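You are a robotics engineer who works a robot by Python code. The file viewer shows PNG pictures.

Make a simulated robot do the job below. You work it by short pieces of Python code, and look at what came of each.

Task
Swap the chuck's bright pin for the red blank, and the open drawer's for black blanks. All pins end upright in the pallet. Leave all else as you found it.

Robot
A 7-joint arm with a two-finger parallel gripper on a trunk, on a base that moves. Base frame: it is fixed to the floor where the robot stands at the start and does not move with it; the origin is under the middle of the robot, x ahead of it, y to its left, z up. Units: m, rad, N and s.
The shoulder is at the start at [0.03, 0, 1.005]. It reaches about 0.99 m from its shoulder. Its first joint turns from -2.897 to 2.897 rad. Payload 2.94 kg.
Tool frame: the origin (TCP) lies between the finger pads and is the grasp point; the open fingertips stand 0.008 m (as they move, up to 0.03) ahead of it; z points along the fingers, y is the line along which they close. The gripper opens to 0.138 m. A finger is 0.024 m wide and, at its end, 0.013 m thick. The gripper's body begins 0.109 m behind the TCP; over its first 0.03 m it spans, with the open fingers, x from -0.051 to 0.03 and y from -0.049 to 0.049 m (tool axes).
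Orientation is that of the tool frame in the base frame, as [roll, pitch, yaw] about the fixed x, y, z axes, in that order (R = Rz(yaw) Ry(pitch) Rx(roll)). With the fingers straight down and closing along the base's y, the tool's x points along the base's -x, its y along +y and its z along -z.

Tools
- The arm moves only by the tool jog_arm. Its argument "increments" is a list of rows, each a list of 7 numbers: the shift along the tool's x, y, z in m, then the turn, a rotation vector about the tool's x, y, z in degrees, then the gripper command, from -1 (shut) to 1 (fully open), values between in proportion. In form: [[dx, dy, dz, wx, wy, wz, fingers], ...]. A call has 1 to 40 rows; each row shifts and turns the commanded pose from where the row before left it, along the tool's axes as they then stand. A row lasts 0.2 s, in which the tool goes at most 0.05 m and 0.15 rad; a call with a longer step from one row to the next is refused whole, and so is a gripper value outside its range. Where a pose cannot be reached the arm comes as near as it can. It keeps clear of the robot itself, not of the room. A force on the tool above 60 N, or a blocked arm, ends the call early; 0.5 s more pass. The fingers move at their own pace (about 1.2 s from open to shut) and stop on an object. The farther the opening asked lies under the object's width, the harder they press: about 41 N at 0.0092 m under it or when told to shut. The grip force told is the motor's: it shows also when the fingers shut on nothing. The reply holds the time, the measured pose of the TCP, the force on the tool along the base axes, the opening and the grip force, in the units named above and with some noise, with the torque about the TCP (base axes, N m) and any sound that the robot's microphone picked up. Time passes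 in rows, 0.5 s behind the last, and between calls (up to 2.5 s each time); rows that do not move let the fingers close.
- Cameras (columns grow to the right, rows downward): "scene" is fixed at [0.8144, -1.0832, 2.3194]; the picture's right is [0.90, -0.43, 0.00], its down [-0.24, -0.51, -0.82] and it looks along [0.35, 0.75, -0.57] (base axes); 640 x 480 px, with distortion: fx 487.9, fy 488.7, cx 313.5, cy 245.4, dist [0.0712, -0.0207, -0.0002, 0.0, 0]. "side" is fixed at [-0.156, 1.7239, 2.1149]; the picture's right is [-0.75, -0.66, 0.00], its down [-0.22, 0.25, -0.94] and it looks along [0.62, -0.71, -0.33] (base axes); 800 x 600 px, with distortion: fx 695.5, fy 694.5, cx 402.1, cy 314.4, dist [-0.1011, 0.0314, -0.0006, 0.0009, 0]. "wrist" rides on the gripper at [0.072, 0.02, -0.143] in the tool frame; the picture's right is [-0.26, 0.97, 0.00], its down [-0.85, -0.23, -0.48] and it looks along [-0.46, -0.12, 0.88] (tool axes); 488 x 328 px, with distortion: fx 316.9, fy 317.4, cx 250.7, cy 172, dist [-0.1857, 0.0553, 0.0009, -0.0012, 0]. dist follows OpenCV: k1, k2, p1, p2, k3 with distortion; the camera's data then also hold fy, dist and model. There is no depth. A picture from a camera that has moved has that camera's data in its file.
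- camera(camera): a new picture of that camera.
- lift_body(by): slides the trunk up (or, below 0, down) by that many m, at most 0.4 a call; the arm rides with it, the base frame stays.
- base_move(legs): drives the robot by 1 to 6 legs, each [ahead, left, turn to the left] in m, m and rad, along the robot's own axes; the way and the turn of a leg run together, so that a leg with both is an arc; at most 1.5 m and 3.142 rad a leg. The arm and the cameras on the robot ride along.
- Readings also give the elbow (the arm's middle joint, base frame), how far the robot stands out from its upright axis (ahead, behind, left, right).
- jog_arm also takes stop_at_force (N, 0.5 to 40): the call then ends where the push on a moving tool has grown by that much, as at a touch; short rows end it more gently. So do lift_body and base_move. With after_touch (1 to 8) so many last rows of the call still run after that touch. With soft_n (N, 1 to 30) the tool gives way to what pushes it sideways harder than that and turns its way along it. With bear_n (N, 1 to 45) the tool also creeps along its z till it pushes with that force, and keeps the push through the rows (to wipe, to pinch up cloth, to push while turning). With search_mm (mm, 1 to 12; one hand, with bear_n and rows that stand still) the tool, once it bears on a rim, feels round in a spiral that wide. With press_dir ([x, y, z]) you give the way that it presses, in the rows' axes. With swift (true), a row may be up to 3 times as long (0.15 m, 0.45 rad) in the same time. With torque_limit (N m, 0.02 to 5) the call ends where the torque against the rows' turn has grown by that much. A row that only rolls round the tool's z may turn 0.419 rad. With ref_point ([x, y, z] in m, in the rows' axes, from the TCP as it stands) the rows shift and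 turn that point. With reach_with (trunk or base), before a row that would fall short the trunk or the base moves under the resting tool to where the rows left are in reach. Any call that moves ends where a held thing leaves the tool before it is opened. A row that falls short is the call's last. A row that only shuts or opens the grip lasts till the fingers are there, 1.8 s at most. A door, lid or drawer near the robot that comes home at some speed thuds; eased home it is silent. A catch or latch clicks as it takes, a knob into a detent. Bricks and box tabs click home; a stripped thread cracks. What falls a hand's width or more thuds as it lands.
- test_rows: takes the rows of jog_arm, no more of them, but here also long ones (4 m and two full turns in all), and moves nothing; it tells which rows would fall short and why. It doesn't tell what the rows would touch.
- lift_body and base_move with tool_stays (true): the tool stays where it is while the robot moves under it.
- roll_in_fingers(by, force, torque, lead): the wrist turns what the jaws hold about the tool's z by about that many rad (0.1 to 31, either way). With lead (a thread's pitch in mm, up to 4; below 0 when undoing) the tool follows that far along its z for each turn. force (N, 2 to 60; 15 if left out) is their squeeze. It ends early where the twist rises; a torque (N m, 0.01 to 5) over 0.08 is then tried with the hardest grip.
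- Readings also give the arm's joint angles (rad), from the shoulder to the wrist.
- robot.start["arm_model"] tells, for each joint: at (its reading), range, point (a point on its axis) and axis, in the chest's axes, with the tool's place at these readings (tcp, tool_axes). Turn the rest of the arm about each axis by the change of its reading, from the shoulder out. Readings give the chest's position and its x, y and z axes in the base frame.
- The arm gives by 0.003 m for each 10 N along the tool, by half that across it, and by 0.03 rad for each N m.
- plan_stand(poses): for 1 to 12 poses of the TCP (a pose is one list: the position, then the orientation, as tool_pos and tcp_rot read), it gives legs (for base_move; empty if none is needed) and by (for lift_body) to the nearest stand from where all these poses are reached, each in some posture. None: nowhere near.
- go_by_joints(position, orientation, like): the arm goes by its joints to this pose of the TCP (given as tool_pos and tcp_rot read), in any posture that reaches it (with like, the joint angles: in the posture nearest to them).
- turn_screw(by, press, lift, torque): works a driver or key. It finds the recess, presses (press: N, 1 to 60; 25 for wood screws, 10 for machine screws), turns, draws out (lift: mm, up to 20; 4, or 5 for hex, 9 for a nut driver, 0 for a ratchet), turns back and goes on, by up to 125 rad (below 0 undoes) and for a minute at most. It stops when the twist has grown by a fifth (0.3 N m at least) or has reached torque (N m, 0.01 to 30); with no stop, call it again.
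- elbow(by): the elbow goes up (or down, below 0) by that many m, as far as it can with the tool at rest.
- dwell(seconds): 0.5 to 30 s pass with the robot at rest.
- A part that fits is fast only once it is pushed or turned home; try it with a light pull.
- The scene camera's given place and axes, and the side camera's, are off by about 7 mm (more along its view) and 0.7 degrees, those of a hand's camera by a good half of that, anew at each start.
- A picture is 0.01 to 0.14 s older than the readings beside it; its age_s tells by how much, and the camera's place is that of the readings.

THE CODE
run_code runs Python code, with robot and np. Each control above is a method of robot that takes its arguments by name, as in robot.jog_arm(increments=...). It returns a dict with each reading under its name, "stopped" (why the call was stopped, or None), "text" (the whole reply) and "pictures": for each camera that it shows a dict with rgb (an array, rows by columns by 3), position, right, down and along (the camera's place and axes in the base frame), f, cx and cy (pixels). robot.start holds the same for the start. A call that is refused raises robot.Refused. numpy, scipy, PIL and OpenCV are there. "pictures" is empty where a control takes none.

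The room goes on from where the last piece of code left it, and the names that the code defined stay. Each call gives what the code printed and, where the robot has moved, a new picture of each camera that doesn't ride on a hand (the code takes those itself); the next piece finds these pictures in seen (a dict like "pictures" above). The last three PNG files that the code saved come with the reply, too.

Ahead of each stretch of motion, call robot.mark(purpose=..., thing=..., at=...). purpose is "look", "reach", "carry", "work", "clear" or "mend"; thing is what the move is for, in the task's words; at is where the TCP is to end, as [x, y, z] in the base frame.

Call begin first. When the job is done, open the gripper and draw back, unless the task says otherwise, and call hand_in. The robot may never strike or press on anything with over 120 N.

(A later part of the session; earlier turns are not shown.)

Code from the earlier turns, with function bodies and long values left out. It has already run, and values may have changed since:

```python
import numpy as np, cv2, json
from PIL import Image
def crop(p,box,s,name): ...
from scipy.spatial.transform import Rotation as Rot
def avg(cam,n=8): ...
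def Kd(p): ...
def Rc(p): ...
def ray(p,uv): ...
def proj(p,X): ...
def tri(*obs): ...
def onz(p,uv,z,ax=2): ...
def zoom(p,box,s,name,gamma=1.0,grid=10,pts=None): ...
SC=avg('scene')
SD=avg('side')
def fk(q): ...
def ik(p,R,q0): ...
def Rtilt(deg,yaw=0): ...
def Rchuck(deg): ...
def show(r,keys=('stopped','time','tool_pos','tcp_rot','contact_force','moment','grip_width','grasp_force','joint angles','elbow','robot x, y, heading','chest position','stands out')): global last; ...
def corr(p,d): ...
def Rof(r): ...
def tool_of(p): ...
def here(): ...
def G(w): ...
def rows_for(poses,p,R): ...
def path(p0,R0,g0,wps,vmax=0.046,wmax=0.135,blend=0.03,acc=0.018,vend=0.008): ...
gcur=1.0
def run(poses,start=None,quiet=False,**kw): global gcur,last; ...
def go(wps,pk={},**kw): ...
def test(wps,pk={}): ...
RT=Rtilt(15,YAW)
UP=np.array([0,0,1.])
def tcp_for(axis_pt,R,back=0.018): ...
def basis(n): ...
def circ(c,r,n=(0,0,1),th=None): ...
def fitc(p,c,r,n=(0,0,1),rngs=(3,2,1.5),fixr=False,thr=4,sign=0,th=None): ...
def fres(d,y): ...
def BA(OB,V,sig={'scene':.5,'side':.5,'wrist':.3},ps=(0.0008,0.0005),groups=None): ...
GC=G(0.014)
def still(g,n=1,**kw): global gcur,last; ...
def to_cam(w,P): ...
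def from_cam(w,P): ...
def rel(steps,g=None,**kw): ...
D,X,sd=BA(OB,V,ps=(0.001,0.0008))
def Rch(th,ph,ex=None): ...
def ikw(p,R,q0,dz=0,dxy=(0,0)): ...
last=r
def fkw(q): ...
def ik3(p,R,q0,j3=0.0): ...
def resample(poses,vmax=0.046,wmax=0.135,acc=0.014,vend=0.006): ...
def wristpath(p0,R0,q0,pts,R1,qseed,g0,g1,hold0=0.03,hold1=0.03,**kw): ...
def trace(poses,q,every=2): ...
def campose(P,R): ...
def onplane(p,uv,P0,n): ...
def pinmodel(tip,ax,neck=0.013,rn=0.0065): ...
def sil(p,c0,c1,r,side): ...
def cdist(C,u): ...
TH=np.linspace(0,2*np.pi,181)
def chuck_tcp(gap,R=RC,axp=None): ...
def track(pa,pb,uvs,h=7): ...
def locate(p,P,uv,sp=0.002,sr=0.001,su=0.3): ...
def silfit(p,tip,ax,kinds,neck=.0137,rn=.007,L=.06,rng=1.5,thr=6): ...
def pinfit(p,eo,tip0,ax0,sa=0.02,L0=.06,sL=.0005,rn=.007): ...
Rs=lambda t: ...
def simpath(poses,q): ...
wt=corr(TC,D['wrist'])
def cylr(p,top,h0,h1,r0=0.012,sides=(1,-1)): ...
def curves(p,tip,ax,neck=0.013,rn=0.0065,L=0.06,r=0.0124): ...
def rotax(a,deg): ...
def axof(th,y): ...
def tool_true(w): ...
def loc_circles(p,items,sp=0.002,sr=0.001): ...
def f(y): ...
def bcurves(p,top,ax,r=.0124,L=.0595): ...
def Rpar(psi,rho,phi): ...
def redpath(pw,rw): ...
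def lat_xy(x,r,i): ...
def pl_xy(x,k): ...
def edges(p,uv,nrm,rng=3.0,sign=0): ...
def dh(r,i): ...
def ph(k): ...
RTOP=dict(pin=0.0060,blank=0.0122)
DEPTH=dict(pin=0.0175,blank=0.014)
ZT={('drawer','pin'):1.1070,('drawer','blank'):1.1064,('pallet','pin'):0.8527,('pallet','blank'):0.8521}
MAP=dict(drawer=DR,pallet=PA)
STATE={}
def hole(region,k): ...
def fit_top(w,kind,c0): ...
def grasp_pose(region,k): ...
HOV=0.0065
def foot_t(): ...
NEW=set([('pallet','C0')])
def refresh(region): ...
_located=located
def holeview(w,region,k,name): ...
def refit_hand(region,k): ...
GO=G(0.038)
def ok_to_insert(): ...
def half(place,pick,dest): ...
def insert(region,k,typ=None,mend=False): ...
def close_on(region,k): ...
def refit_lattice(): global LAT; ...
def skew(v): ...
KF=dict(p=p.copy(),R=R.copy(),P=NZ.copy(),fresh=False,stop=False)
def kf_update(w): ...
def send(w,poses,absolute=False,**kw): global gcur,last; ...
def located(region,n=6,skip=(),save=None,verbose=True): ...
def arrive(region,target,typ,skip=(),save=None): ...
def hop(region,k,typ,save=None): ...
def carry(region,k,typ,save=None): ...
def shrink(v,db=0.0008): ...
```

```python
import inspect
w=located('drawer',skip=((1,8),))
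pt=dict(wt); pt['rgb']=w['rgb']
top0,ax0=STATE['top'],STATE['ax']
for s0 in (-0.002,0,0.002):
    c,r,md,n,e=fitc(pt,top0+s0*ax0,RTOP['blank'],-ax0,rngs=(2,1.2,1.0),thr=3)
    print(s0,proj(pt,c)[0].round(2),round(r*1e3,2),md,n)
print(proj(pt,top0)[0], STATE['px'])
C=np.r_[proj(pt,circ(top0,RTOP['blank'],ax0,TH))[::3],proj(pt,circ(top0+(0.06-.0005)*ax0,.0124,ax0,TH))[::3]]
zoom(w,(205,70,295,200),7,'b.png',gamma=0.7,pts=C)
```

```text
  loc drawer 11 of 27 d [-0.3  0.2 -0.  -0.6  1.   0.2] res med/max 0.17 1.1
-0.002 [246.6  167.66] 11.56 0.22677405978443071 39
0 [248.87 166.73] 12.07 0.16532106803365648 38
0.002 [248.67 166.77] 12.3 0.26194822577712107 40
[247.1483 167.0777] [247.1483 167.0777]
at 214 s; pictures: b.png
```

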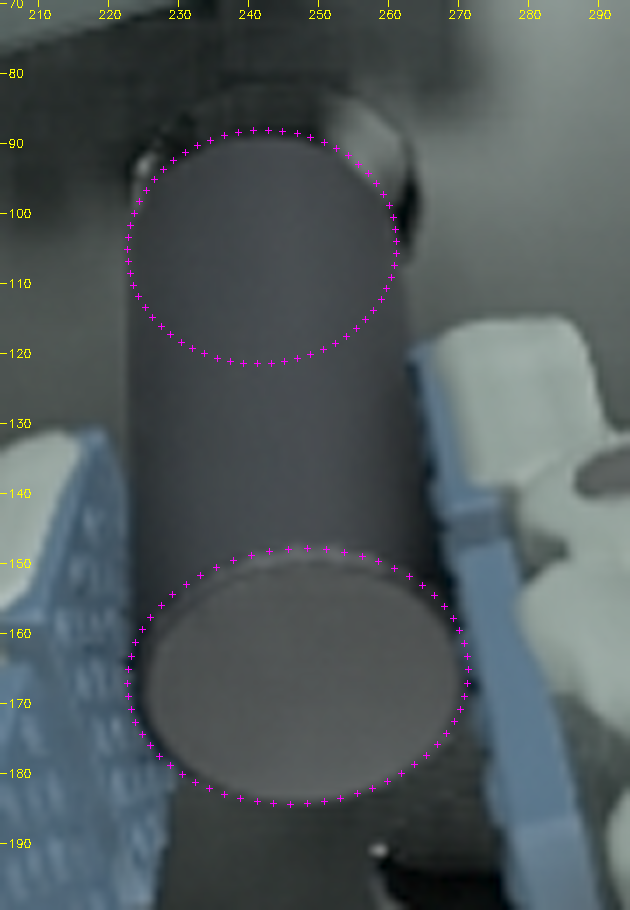

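```python
STATE['fit']=(0.3,STATE['fit'][1])
half(('drawer',(1,8)),('drawer',(1,9)),('pallet','C2'))
```

```text
t 216.1 rows 8 F [0.1, -0.4, 0.5] w 0.025 40.7 j3,j4 [0.815, 1.311] ['stopped in row 8: (force)']
  loc drawer 8 of 25 d [ 0.2  0.1 -0.3 -0.8  1.  -0.7] res med/max 0.24 0.7
  cmd lat [0.  1.1] got [0.5 1.2] foot vs hole mm [  0.   -0.5 -11.7]
t 218.3 rows 8 F [0.3, -0.5, 1.0] w 0.038 0.1 j3,j4 [0.796, 1.201] []
  loc drawer 11 of 20 d [-0.2  0.2 -0.8 -0.8 -0.3 -0.3] res med/max 0.24 0.57
  arrival err hopD [0.8 0.5 0.2] deg [-0.23 -0.04 -0.16] cmd est err [0.3 0.2 0.1]
  part in fingers (tool mm) [ 0.9 -0.3 -0.1]
t 219.2 rows 1 F [-0.3, -0.3, 0.0] w 0.025 40.7 j3,j4 [0.796, 1.201] []
  loc drawer 9 of 19 d [-0.1  0.3 -0.5 -0.6 -0.5 -0.5] res med/max 0.3 0.61
  held pin top in tool [-4.   0.1 -1.2] px [248.4 175.3]
t 223.4 rows 19 F [-0.7, -0.1, -2.7] w 0.025 40.7 j3,j4 [0.223, 2.122] []
  loc pallet 8 of 8 d [-0.2 -0.1  0.5  0.2 -0.3  0.3] res med/max 0.46 1.01
  arrival err toP [-0.2  2.  -1.7] deg [-0.1  -0.02 -0.08] cmd est err [-0.1  1.1 -1. ]
  slide mm 0.0 off-line px 0.1 foot arc px 0.8
  foot->hole mm [ 0.2 -1.9 -4.8]
at 223 s; pictures: scene, side, a.png, b.png
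```

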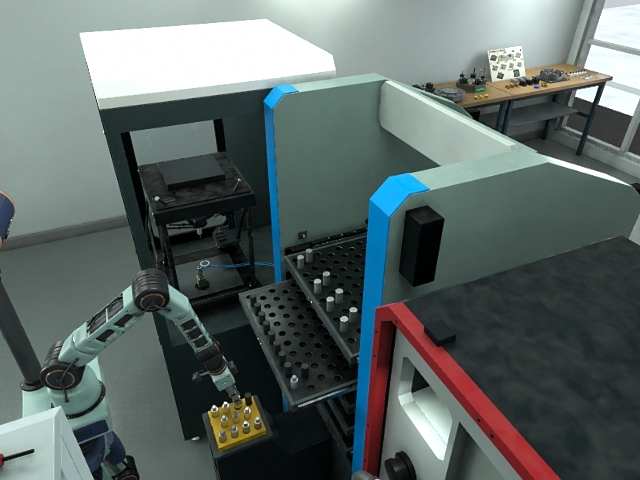

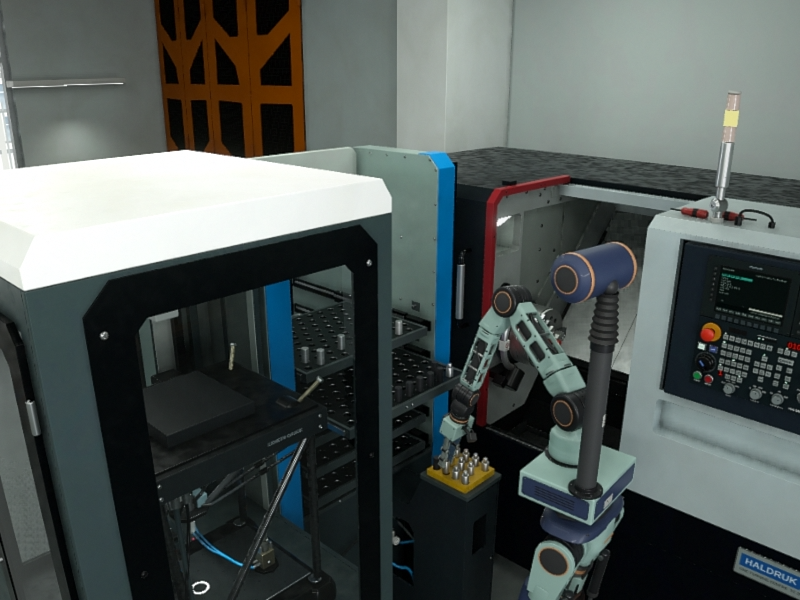

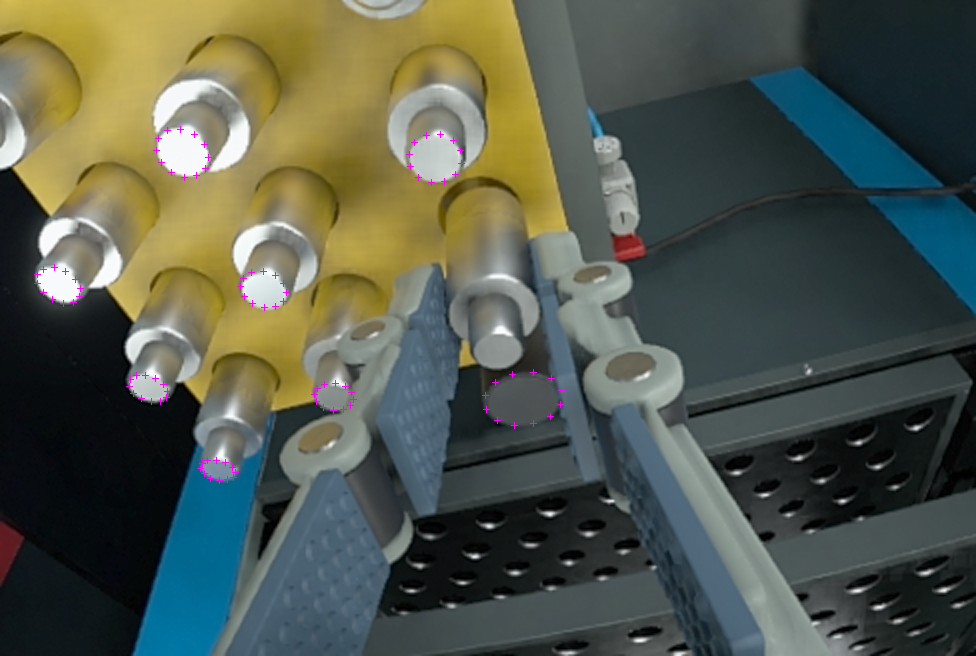

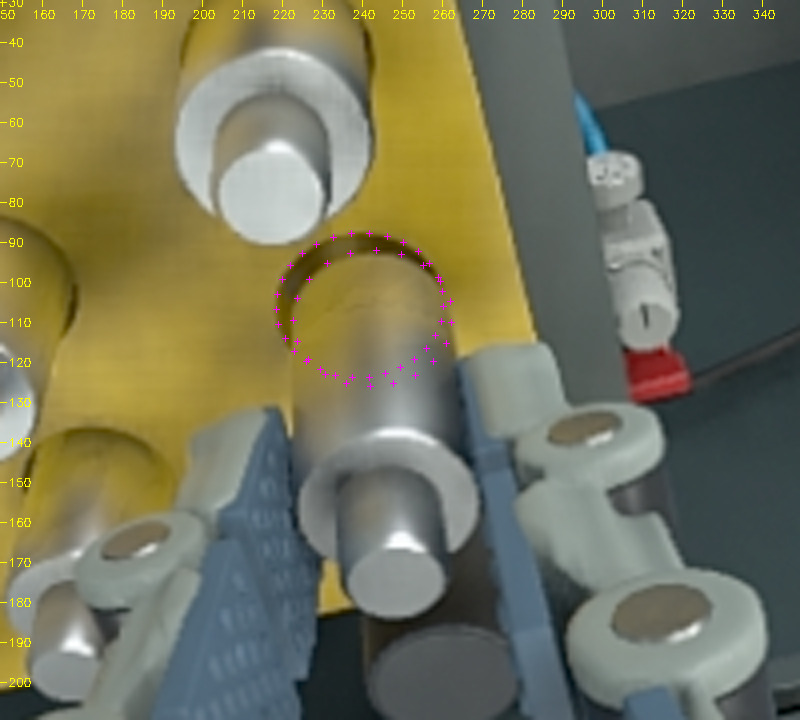

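```python
half(('pallet','C2'),('pallet','C3'),('drawer',(1,9)))
```

```text
t 225.6 rows 9 F [-0.3, -0.2, -0.1] w 0.025 40.8 j3,j4 [0.307, 2.103] ['stopped in row 9: (force)']
  loc pallet 7 of 8 d [ 0.  -0.2  0.5  0.2  0.5 -0.3] res med/max 0.26 1.17
  cmd lat [ 0.  -1.1] got [ 0.5 -2.2] foot vs hole mm [  0.3  -0.3 -15.1]
t 227.9 rows 8 F [-1.1, 0.7, 0.5] w 0.0384 0.1 j3,j4 [0.278, 1.972] []
  loc pallet 5 of 5 d [ 0.1 -0.1 -0.  -0.1  0.1 -0.4] res med/max 0.51 0.79
  arrival err hopP [-1.5 -0.4 -0.5] deg [-0.1  -0.06  0.02] cmd est err [-0.5 -0.1 -0.3]
  placed C2 pin top vs hole mm [ 0.7 -0.6]
  part in fingers (tool mm) [-1.3  0.6 -0.2]
t 228.7 rows 1 F [0.7, 0.2, 0.4] w 0.025 40.8 j3,j4 [0.281, 1.974] []
  loc pallet 5 of 5 d [ 0.1 -0.1  0.3  0.  -0.8 -0. ] res med/max 0.39 1.1
  held blank top in tool [-4.7 -0.2  5.3] px [248.3 170.4]
t 230.9 rows 19 F [-0.6, 1.5, -0.2] w 0.0142 0.1 j3,j4 [0.688, 2.025] ['stopped in row 9: the held thing left the tool; the commanded pose is now the measured one']
Traceback (most recent call last):
  File "code82", line 1, in <module>
    half(('pallet','C2'),('pallet','C3'),('drawer',(1,9)))
    ~~~~^^^^^^^^^^^^^^^^^^^^^^^^^^^^^^^^^^^^^^^^^^^^^^^^^^
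  File "code67", line 5, in half
    w=carry(*dest,'toP' if dest[0]=='pallet' else 'toD',save='a.png'); holeview(w,*dest,'b.png')
  File "code70", line 53, in carry
    r=send(w,ps,absolute=True); assert r['stopped'] is None and 0.0235<r['grip_width']<0.026
                                       ^^^^^^^^^^^^^^^^^^^^^^^^^^^^^^^^^^^^^^^^^^^^^^^^^^^^^
AssertionError
at 231 s; pictures: scene, side
```

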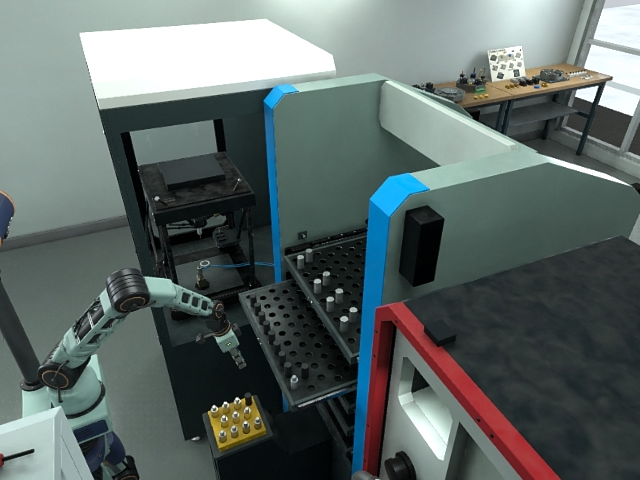

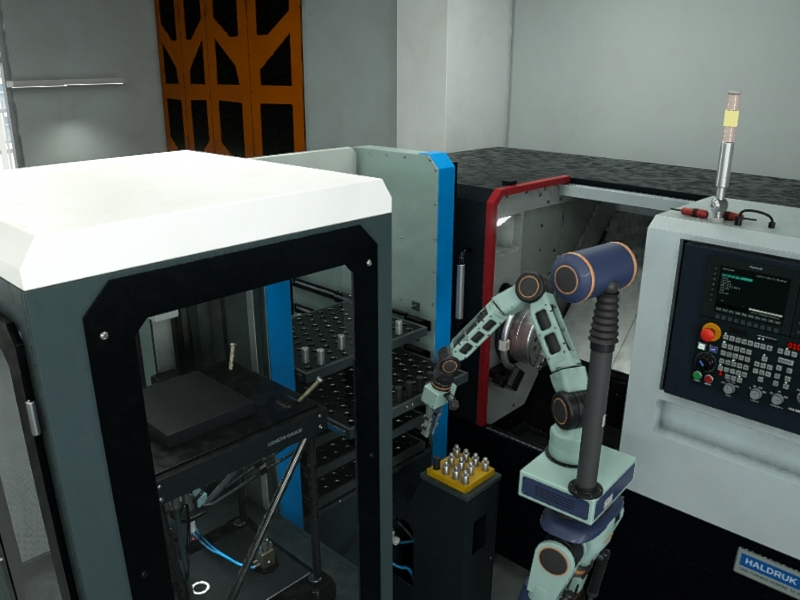

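```python
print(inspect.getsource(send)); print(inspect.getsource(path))
w=avg('wrist',6); Image.fromarray(cv2.resize(w['rgb'],None,fx=2,fy=2,interpolation=cv2.INTER_CUBIC)).save('a.png')
s=avg('scene',8); zoom(s,(190,340,290,460),8,'b.png',0.7)
s2=avg('side',8); zoom(s2,(400,400,510,510),8,'c.png',0.7)
print(KF['p'],KF['R'],gcur,GC,GO)
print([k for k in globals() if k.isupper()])
```

```text
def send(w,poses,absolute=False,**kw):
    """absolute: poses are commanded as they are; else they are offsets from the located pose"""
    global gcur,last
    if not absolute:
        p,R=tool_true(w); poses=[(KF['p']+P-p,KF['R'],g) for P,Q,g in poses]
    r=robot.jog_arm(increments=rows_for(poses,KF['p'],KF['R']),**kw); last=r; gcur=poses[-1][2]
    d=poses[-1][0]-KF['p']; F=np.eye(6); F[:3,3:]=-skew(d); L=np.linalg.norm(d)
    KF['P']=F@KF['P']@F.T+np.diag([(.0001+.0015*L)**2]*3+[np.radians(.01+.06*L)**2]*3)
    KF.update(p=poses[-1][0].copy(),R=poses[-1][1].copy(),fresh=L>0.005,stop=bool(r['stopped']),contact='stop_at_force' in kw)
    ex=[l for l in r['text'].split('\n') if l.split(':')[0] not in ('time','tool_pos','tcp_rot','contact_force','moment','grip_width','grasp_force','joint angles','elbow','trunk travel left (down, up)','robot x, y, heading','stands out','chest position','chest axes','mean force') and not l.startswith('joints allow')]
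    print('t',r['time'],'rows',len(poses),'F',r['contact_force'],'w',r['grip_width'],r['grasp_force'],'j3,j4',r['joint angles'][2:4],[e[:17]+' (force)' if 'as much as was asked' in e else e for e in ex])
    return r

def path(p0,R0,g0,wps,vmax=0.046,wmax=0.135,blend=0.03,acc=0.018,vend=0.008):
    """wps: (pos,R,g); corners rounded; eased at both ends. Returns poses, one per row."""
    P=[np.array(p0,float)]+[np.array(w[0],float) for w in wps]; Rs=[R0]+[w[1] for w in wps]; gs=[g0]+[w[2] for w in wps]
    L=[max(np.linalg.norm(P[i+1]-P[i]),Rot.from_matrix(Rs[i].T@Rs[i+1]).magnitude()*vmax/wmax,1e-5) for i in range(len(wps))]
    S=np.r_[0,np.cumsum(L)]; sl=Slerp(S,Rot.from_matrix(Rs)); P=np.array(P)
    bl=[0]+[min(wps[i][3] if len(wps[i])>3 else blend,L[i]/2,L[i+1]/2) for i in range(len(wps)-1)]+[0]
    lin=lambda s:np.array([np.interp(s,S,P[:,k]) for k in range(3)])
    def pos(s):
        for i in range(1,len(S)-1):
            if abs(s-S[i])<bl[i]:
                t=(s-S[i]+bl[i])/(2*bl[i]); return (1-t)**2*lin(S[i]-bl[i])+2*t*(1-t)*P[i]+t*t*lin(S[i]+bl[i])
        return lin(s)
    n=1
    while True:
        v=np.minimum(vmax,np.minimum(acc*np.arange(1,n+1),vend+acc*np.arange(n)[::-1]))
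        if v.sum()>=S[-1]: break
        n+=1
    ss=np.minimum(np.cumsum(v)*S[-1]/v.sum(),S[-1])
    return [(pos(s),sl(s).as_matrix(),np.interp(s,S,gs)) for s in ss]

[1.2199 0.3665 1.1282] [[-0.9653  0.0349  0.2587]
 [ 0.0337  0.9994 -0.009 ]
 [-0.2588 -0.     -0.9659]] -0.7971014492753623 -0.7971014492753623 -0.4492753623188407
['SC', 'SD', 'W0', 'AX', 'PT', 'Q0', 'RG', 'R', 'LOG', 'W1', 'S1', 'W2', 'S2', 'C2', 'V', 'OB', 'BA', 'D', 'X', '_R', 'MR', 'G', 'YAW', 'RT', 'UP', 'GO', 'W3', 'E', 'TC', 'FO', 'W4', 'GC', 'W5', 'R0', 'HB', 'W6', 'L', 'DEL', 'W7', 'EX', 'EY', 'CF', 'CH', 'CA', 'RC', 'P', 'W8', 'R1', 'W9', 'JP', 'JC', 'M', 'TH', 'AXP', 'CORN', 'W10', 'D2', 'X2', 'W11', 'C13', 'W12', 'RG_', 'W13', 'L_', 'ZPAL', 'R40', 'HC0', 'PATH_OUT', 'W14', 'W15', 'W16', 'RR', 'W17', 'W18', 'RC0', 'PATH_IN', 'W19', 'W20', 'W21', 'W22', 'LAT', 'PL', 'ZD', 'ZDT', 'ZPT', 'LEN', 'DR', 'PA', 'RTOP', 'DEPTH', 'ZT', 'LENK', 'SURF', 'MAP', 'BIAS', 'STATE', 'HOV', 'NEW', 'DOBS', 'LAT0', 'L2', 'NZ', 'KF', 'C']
at 231 s; pictures: a.png, b.png, c.png
```

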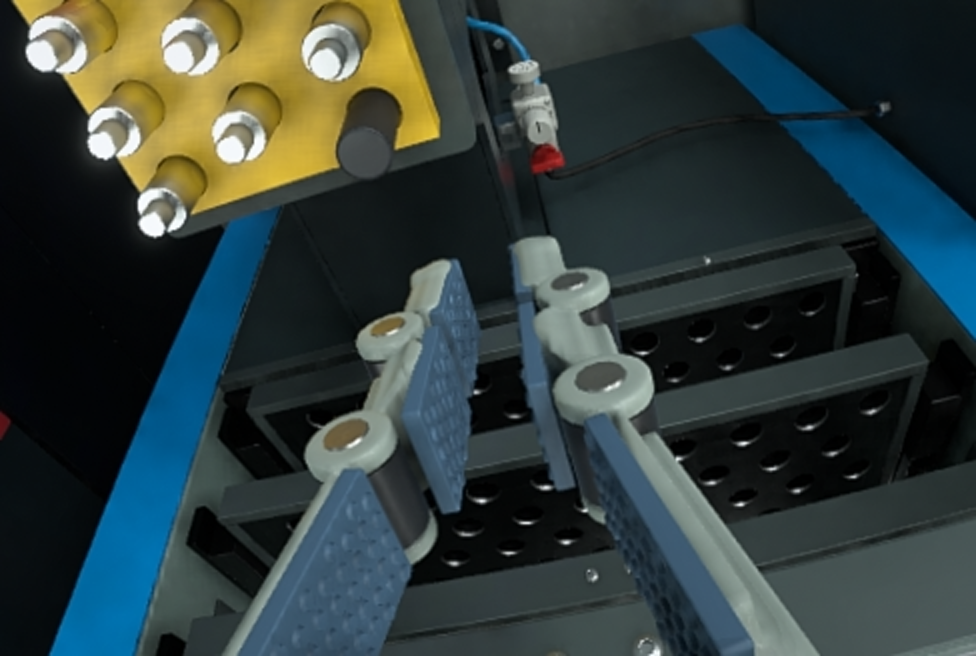

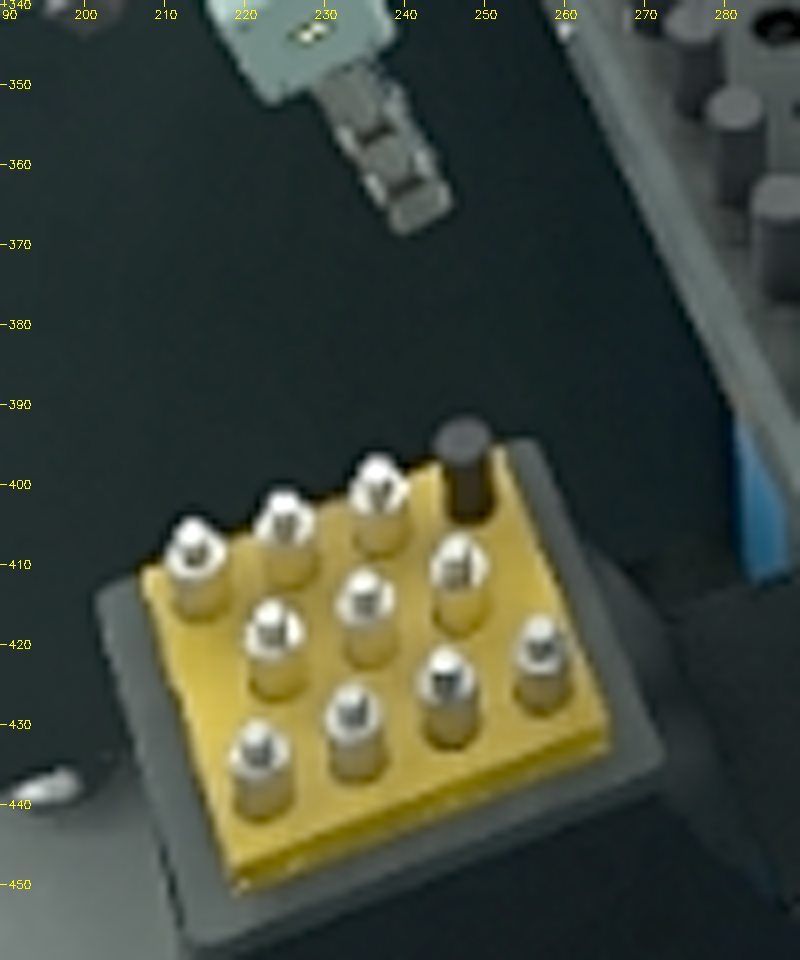

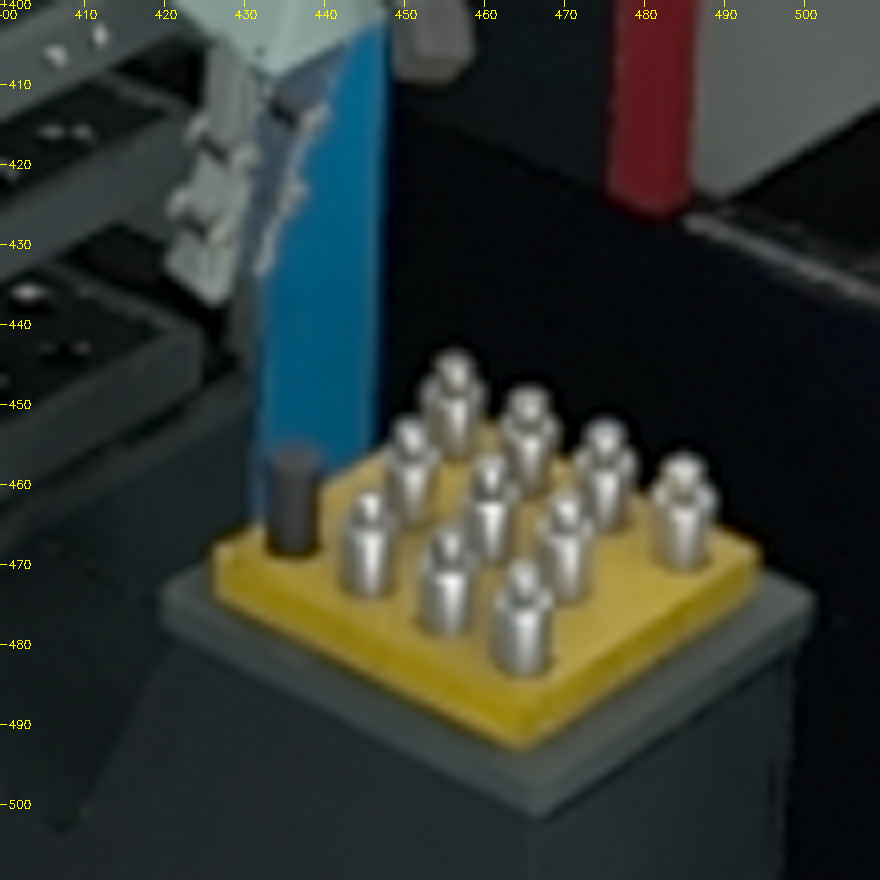

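```python
MAP['pallet']['C3']=('blank',np.r_[hole('pallet','C3')[:2],ZT['pallet','blank']])
w=_located('pallet',10,('C3',),'a.png',True)
p,R=tool_true(w); print('true',p, np.degrees(Rot.from_matrix(R@RT.T).as_rotvec()))
w0=corr(w['raw'],D['wrist']); print('raw',tool_true(w0)[0])
c,r,md,n,e=fitc(w,MAP['pallet']['C3'][1],RTOP['blank'],rngs=(3,1.5,1.0),thr=3); print(c,r,md,n,(c-hole('pallet','C3'))*1e3)
# compare scene picture now with the start one: pallet edges
s=avg('scene',10)
ref=SC if isinstance(SC,dict) else None
print(type(SC),type(SD))
a=s['rgb'][385:460,195:275].astype(float); b=SC['rgb'][385:460,195:275].astype(float)
z=lambda x:cv2.resize(x.clip(0,255).astype(np.uint8),None,fx=6,fy=6,interpolation=cv2.INTER_CUBIC)
Image.fromarray(np.hstack([z(a),z(b),z(128+2*(a-b))])).save('b.png')
s2=avg('side',10)
a=s2['rgb'][440:510,415:505].astype(float); b=SD['rgb'][440:510,415:505].astype(float)
Image.fromarray(np.hstack([z(a),z(b),z(128+2*(a-b))])).save('c.png')
```

```text
loc pallet 6 of 6 d [-0.  -0.1  0.2 -0.7 -1.1  0.5] res med/max 0.28 0.57
true [1.0986 0.1357 0.9918] [-0.0806 -0.2506 -0.0119]
raw [1.0993 0.1362 0.9929]
[1.102  0.0848 0.8521] 0.011897276334752108 0.3216493253849275 36 [-0.6397 -0.967  43.6   ]
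<class 'dict'> <class 'dict'>
at 231 s; pictures: a.png, b.png, c.png
```

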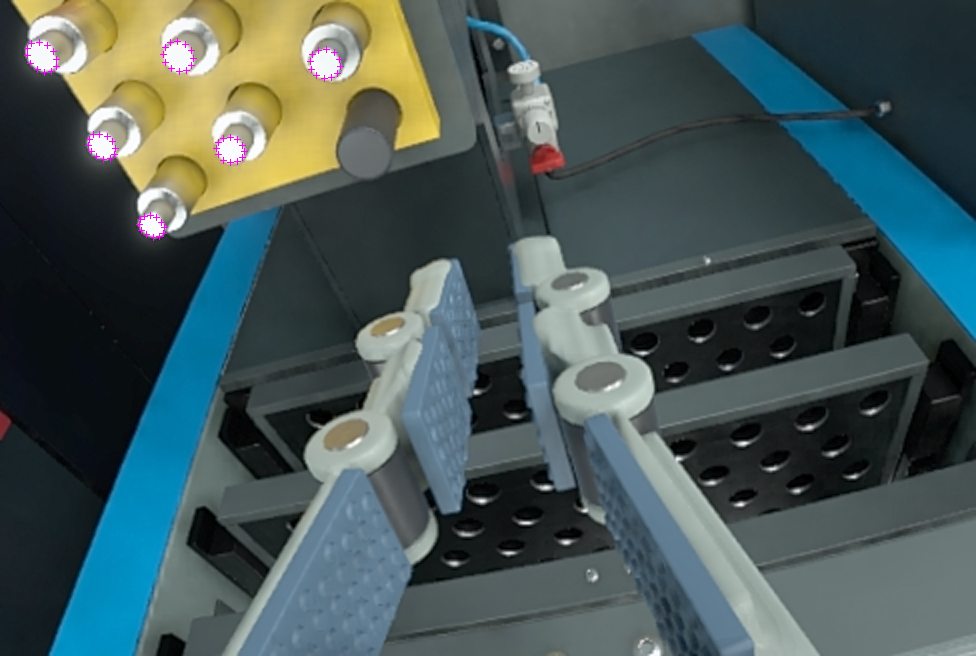

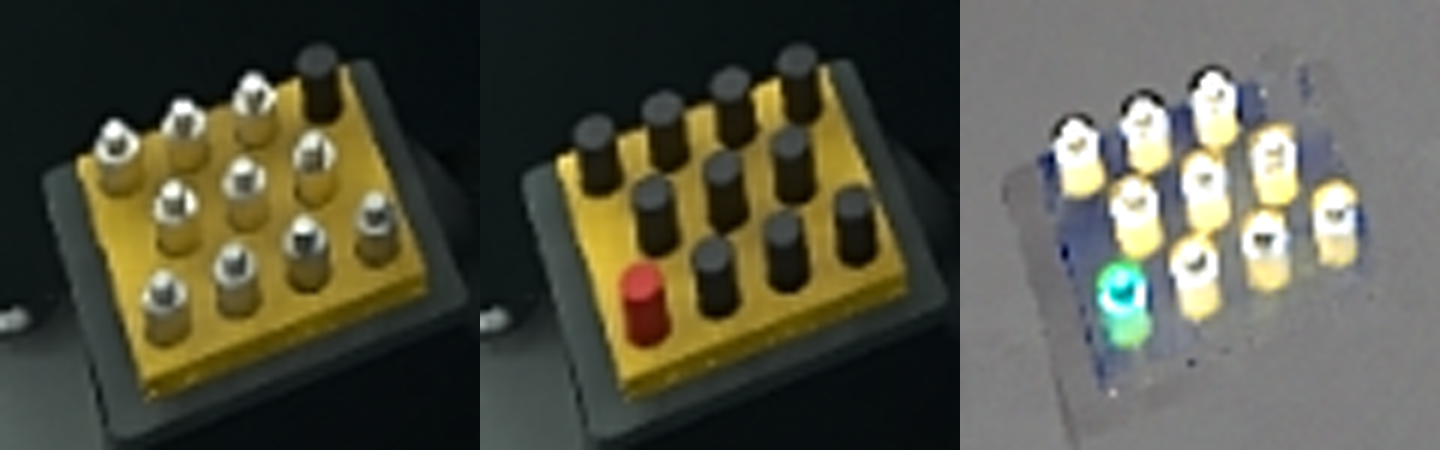

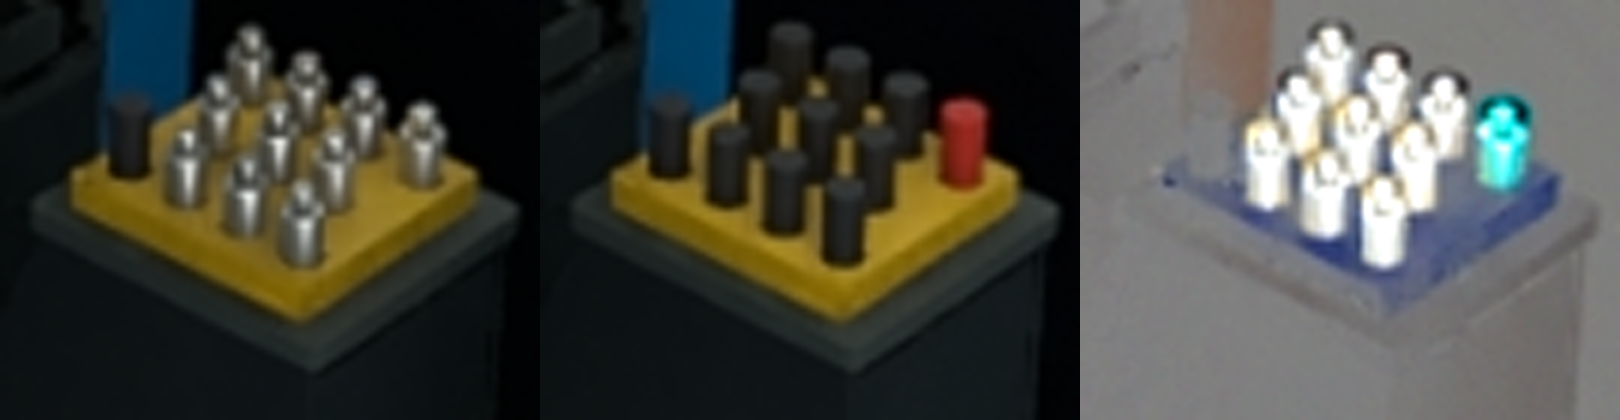

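```python
MAP['pallet']['C3']=('blank',c)
KF.update(p=p.copy(),R=R.copy(),fresh=False,stop=False); KF.pop('contact',None)
KF['P']=np.diag([.001**2]*3+[np.radians(.15)**2]*3); STATE['w']=w
g=grasp_pose('pallet','C3'); print(g)
ps=path(p,R,GO,[(g+0.065*UP,RT,GO,0.025),(g,RT,GO)],acc=0.012,vend=0.004,vmax=0.04)
t=robot.test_rows(increments=rows_for(ps,p,R))['text']; print(t)
assert 'every row' in t
robot.mark(purpose='mend',thing='black blank',at=g.tolist())
r=send(w,ps,absolute=True); assert r['stopped'] is None and np.linalg.norm(r['contact_force'])<3
w,e=arrive('pallet',g,'hopP',save='a.png')
cc=fit_top(w,'blank',c); p,R=tool_true(w); print('part in fingers',((R.T@(cc-DEPTH['blank']*UP-p)-[0,0,.018])*1e3).round(1),'top vs hole',((cc-hole('pallet','C3'))*1e3).round(1))
print(r['joint angles'])
```

```text
[1.0973 0.085  0.8555]
every row is in reach
t 232.6 rows 7 F [0.0, -0.1, -0.4] w 0.0378 0.1 j3,j4 [0.244, 1.974] []
  loc pallet 6 of 6 d [ 0.1 -0.   0.3  0.4 -0.4 -0.3] res med/max 0.6 0.88
  arrival err hopP [-1.8 -1.7 -2.4] deg [-0.13 -0.12  0.08] cmd est err [-1.  -1.  -1.4]
part in fingers [-2.5  2.2 -1.8] top vs hole [-0.4 -0.6 43.6]
[0.312, 0.883, 0.244, 1.974, -1.36, 0.159, 1.206]
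at 233 s; pictures: scene, side, a.png
```

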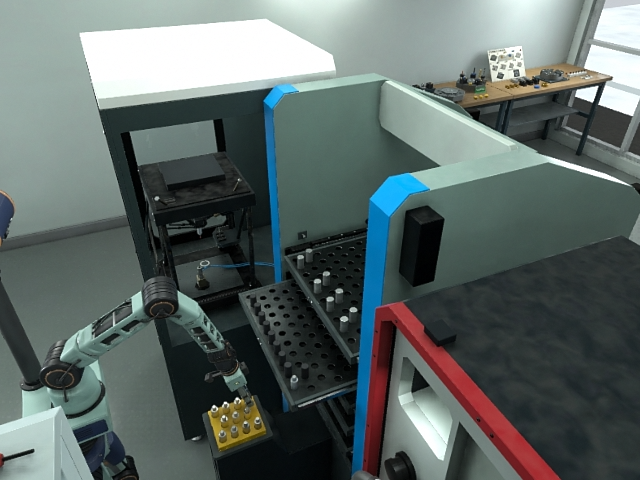

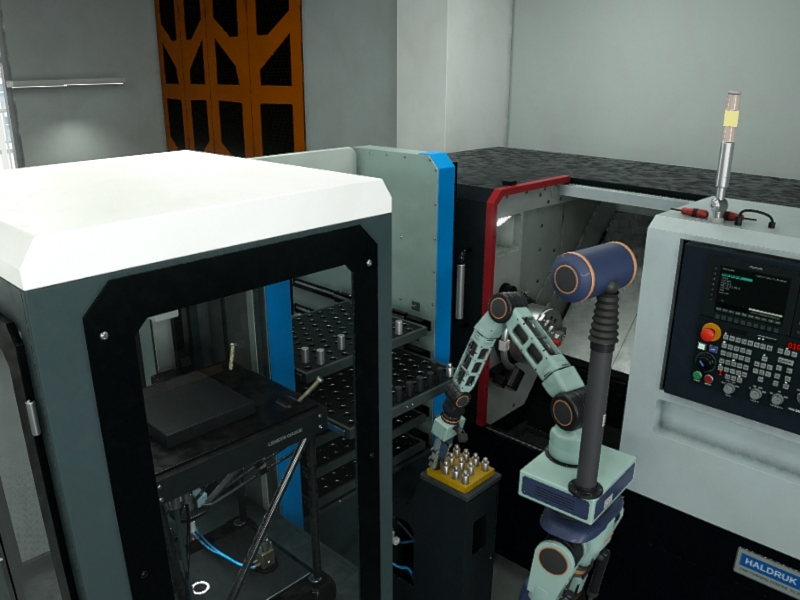

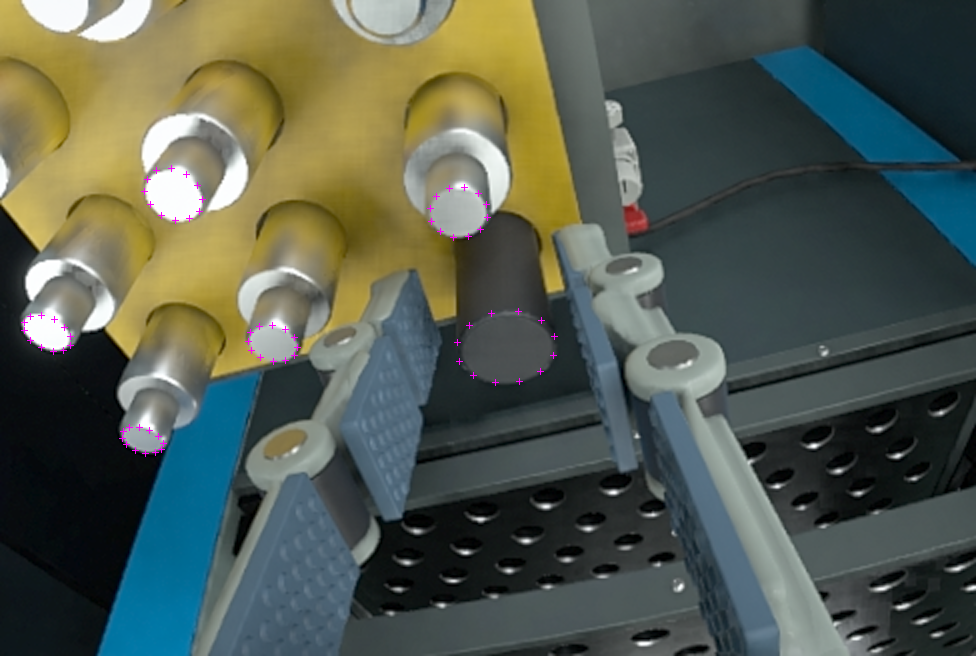

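```python
MAP['pallet']['C3']=('blank',cc)
close_on('pallet','C3'); print(last['joint angles'], last['moment'])
w=STATE['w']; p,R=KF['p'].copy(),KF['R']
robot.mark(purpose='mend',thing='black blank',at=(p+0.021*UP).tolist())
r=send(w,[(p+z*UP,R,gcur) for z in (0.002,0.005,0.009,0.013,0.017,0.021)],absolute=True,stop_at_force=10)
print(r['stopped'],r['joint angles'],r['moment'])
w=located('pallet',skip=('C3',),save='a.png'); STATE['w']=w
STATE['fit']=refit_hand('pallet','C3'); holeview(w,'pallet','C3','b.png')
```

```text
part in fingers (tool mm) [-2.5  2.2 -1.8]
t 233.2 rows 2 F [-0.2, -0.1, -0.2] w 0.0246 38.8 j3,j4 [0.244, 1.976] []
  loc pallet 5 of 5 d [ 0.  -0.1  0.3 -0.6 -0.2  0.3] res med/max 0.34 0.99
  held blank top in tool [-5.8 -0.   3.9] px [249.3 173.5]
[0.305, 0.88, 0.244, 1.976, -1.358, 0.162, 1.21] [-0.04, -0.01, 0.0]
t 234.8 rows 6 F [1.6, 0.4, -2.2] w 0.0246 40.1 j3,j4 [0.342, 1.988] []
None [0.387, 0.845, 0.342, 1.988, -1.269, 0.23, 1.091] [0.02, 0.02, 0.04]
  loc pallet 5 of 5 d [ 0.  -0.1  0.2 -1.  -0.6 -0.6] res med/max 0.25 0.72
  slide mm 0.0 off-line px 0.3 foot arc px 0.5
  foot->hole mm [-0.8  0.9 -5. ]
at 235 s; pictures: scene, side, a.png, b.png
```

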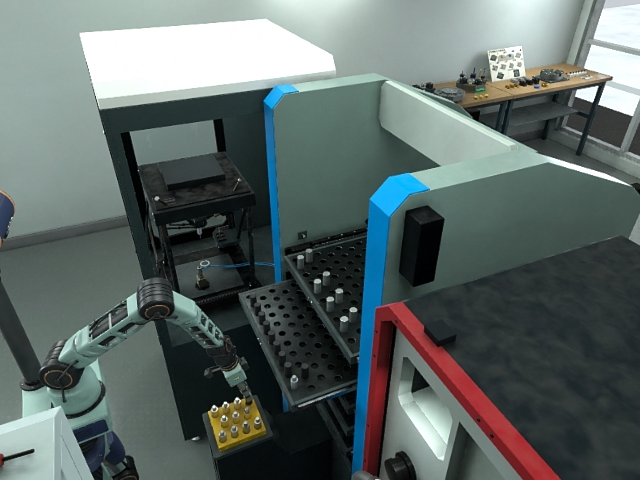

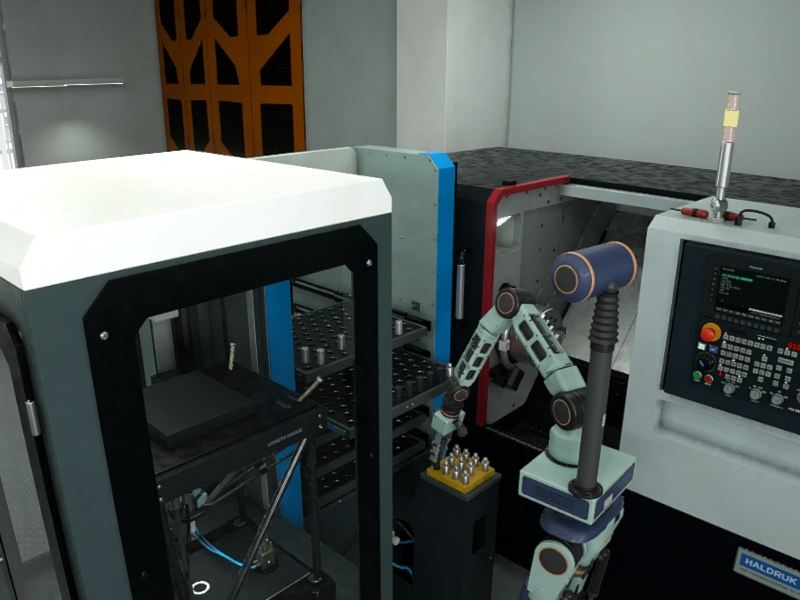

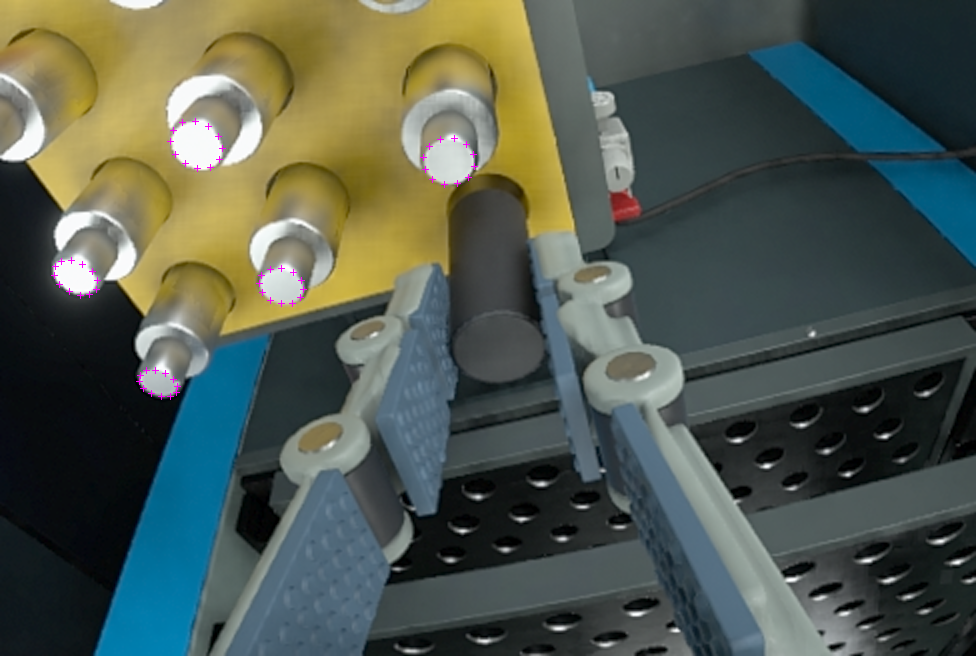

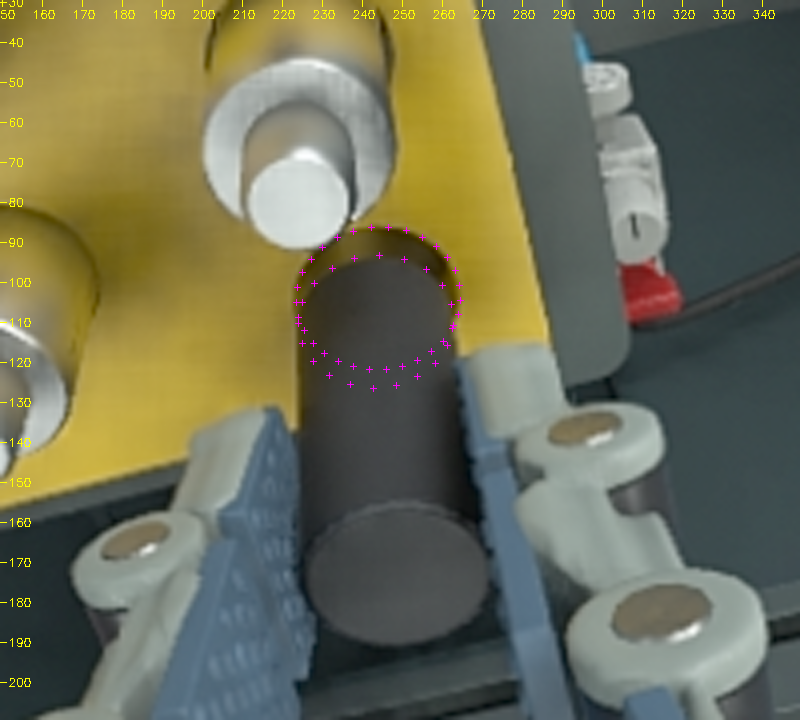

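```python
def carry_on(region,k,typ,wps_of,save='a.png'):
    w=STATE['w']; p,R=KF['p'].copy(),KF['R']; hv=hole(region,k)+HOV*UP-RT@foot_t(); g=gcur
    ps=path(p,R,g,wps_of(p,R,hv,g),acc=0.013,vend=0.005)
    t=robot.test_rows(increments=rows_for(ps,p,R))['text']; assert 'every row' in t,t
    name={'pin':"drawer's bright pin",'blank':'black blank'}[STATE['kind']]
    robot.mark(purpose='carry',thing=name,at=(hv-(HOV+(0.0155 if region=='pallet' else 0.012))*UP).tolist())
    r=send(w,ps,absolute=True); assert r['stopped'] is None and 0.0235<r['grip_width']<0.026
    w,e=arrive(region,hv,typ,skip=(k,),save=save)
    STATE['fit']=refit_hand(region,k); refresh(region); holeview(w,region,k,'b.png')
    return w
w=carry_on('drawer',(1,9),'toD',lambda p,R,hv,g:[(p+0.06*UP,R,g,0.028),(np.array([1.10,hv[1]+0.22*(p[1]-hv[1]),1.175]),RT,g,0.07),(hv+0.058*UP,RT,g,0.03),(hv,RT,g)])
```

```text
t 238.3 rows 16 F [0.2, 0.1, -3.3] w 0.0246 40.6 j3,j4 [0.808, 1.182] []
  loc drawer 9 of 21 d [-0.1  0.6  0.3 -0.7  0.1  0.3] res med/max 0.3 0.89
  arrival err toD [ 2.  -1.3  0.2] deg [-0.1  -0.09 -0.05] cmd est err [ 1.2 -0.8  0.1]
  slide mm 0.0 off-line px 0.2 foot arc px 0.5
  foot->hole mm [-2.1  1.5 -6.7]
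  placed (1, 8) blank top vs hole mm [-0.  0.]
at 238 s; pictures: scene, side, a.png, b.png
```

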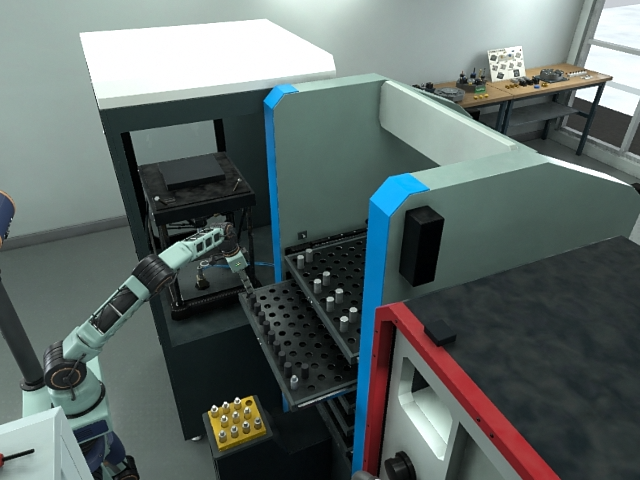

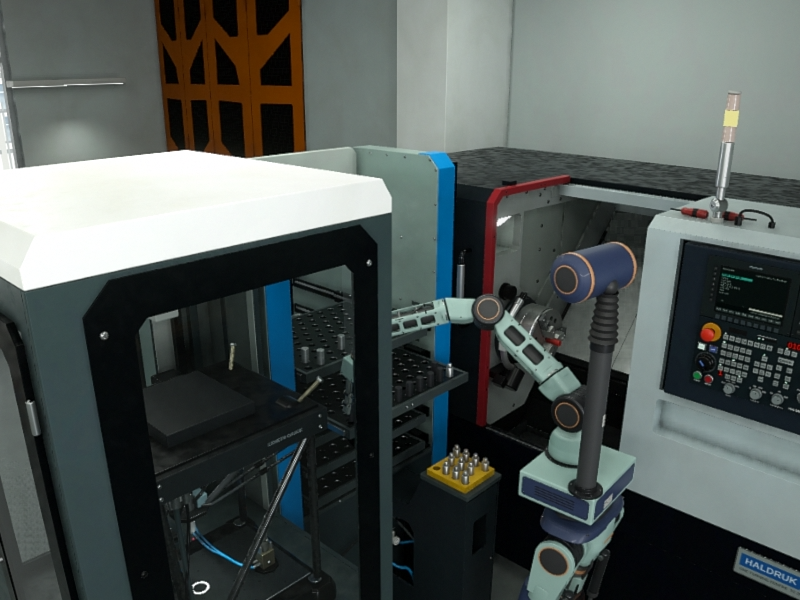

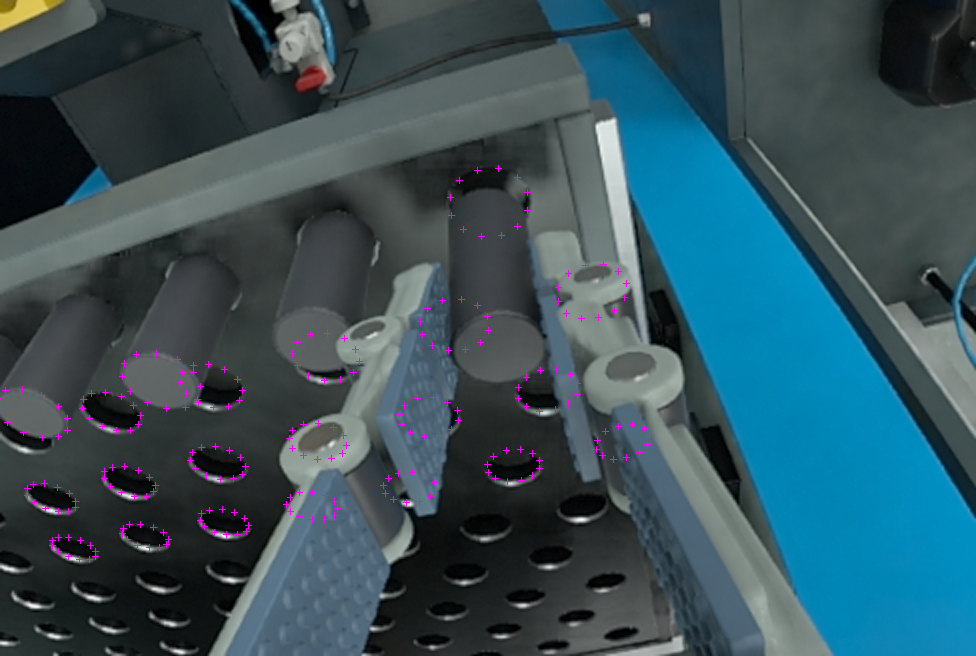

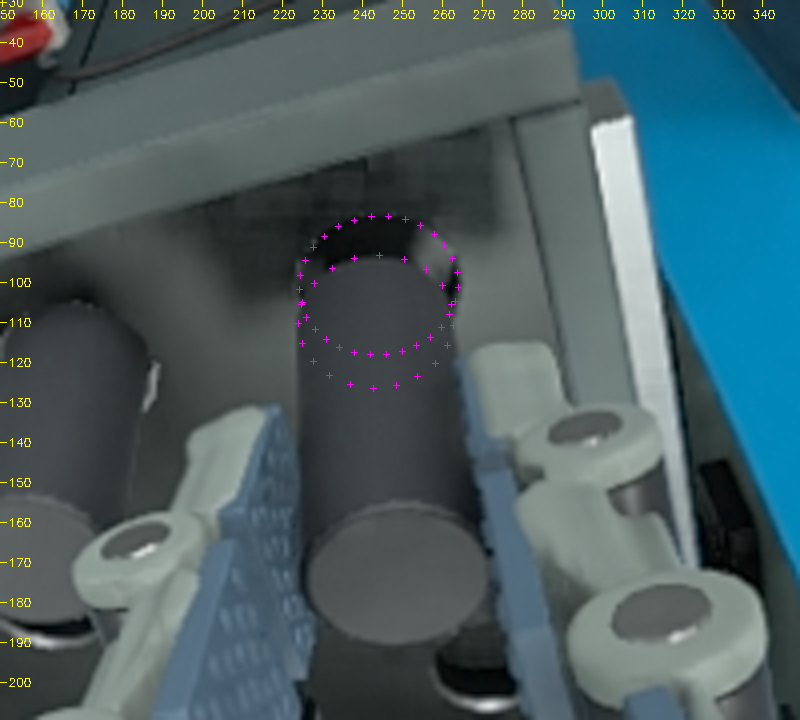

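```python
ok_to_insert(); insert('drawer',(1,9))
w=STATE['w']; p,R=KF['p'].copy(),KF['R']; g=grasp_pose('drawer',(1,0)); NEW.add(STATE['placed']); g0=G(0.0342)
zc=ZT['drawer','pin']+0.029+0.036
ps=[(p,R,g0)]+[(a,b,g0 if i<1 else GO) for i,(a,b,c_) in enumerate(path(p,R,g0,[(np.r_[p[:2],zc],R,GO,0.03),(np.r_[g[:2],zc],RT,GO,0.028),(g,RT,GO)],acc=0.011,vend=0.004,vmax=0.046))]
t=robot.test_rows(increments=rows_for(ps,p,R))['text']; assert 'every row' in t,t
robot.mark(purpose='reach',thing="drawer's bright pin",at=g.tolist())
r=send(w,ps,absolute=True); assert r['stopped'] is None and np.linalg.norm(r['contact_force'])<3
w,e=arrive('drawer',g,'hopD',save='a.png'); refresh('drawer')
cc=fit_top(w,'pin',MAP['drawer'][(1,0)][1]); p,R=tool_true(w); print('part in fingers',((R.T@(cc-DEPTH['pin']*UP-p)-[0,0,.018])*1e3).round(1),'top vs hole',((cc-hole('drawer',(1,0)))*1e3).round(1)); print(r['joint angles'])
```

```text
t 240.2 rows 8 F [-0.5, -0.3, 1.2] w 0.0246 40.6 j3,j4 [0.789, 1.216] []
  loc drawer 8 of 21 d [-0.1  2.4 -0.5 -0.7 -0.6 -0.8] res med/max 0.35 0.62
  cmd lat [-1.3  0.7] got [-2.2  0.9] foot vs hole mm [ -0.1  -0.6 -12.2]
t 244.9 rows 19 F [0.5, 0.0, -0.9] w 0.0377 0.0 j3,j4 [0.899, 1.326] []
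  loc drawer 11 of 15 d [-0.4 -2.8  0.2 -0.4 -0.3 -0.2] res med/max 0.34 0.94
  arrival err hopD [0.  2.1 1.8] deg [-0.06 -0.18  0.17] cmd est err [0.1 1.2 1.2]
part in fingers [ 0.4 -2.1  1.7] top vs hole [ 0.1  0.  48.6]
[0.932, 0.862, 0.899, 1.326, -0.689, 1.0, 0.045]
at 245 s; pictures: scene, side, a.png
```

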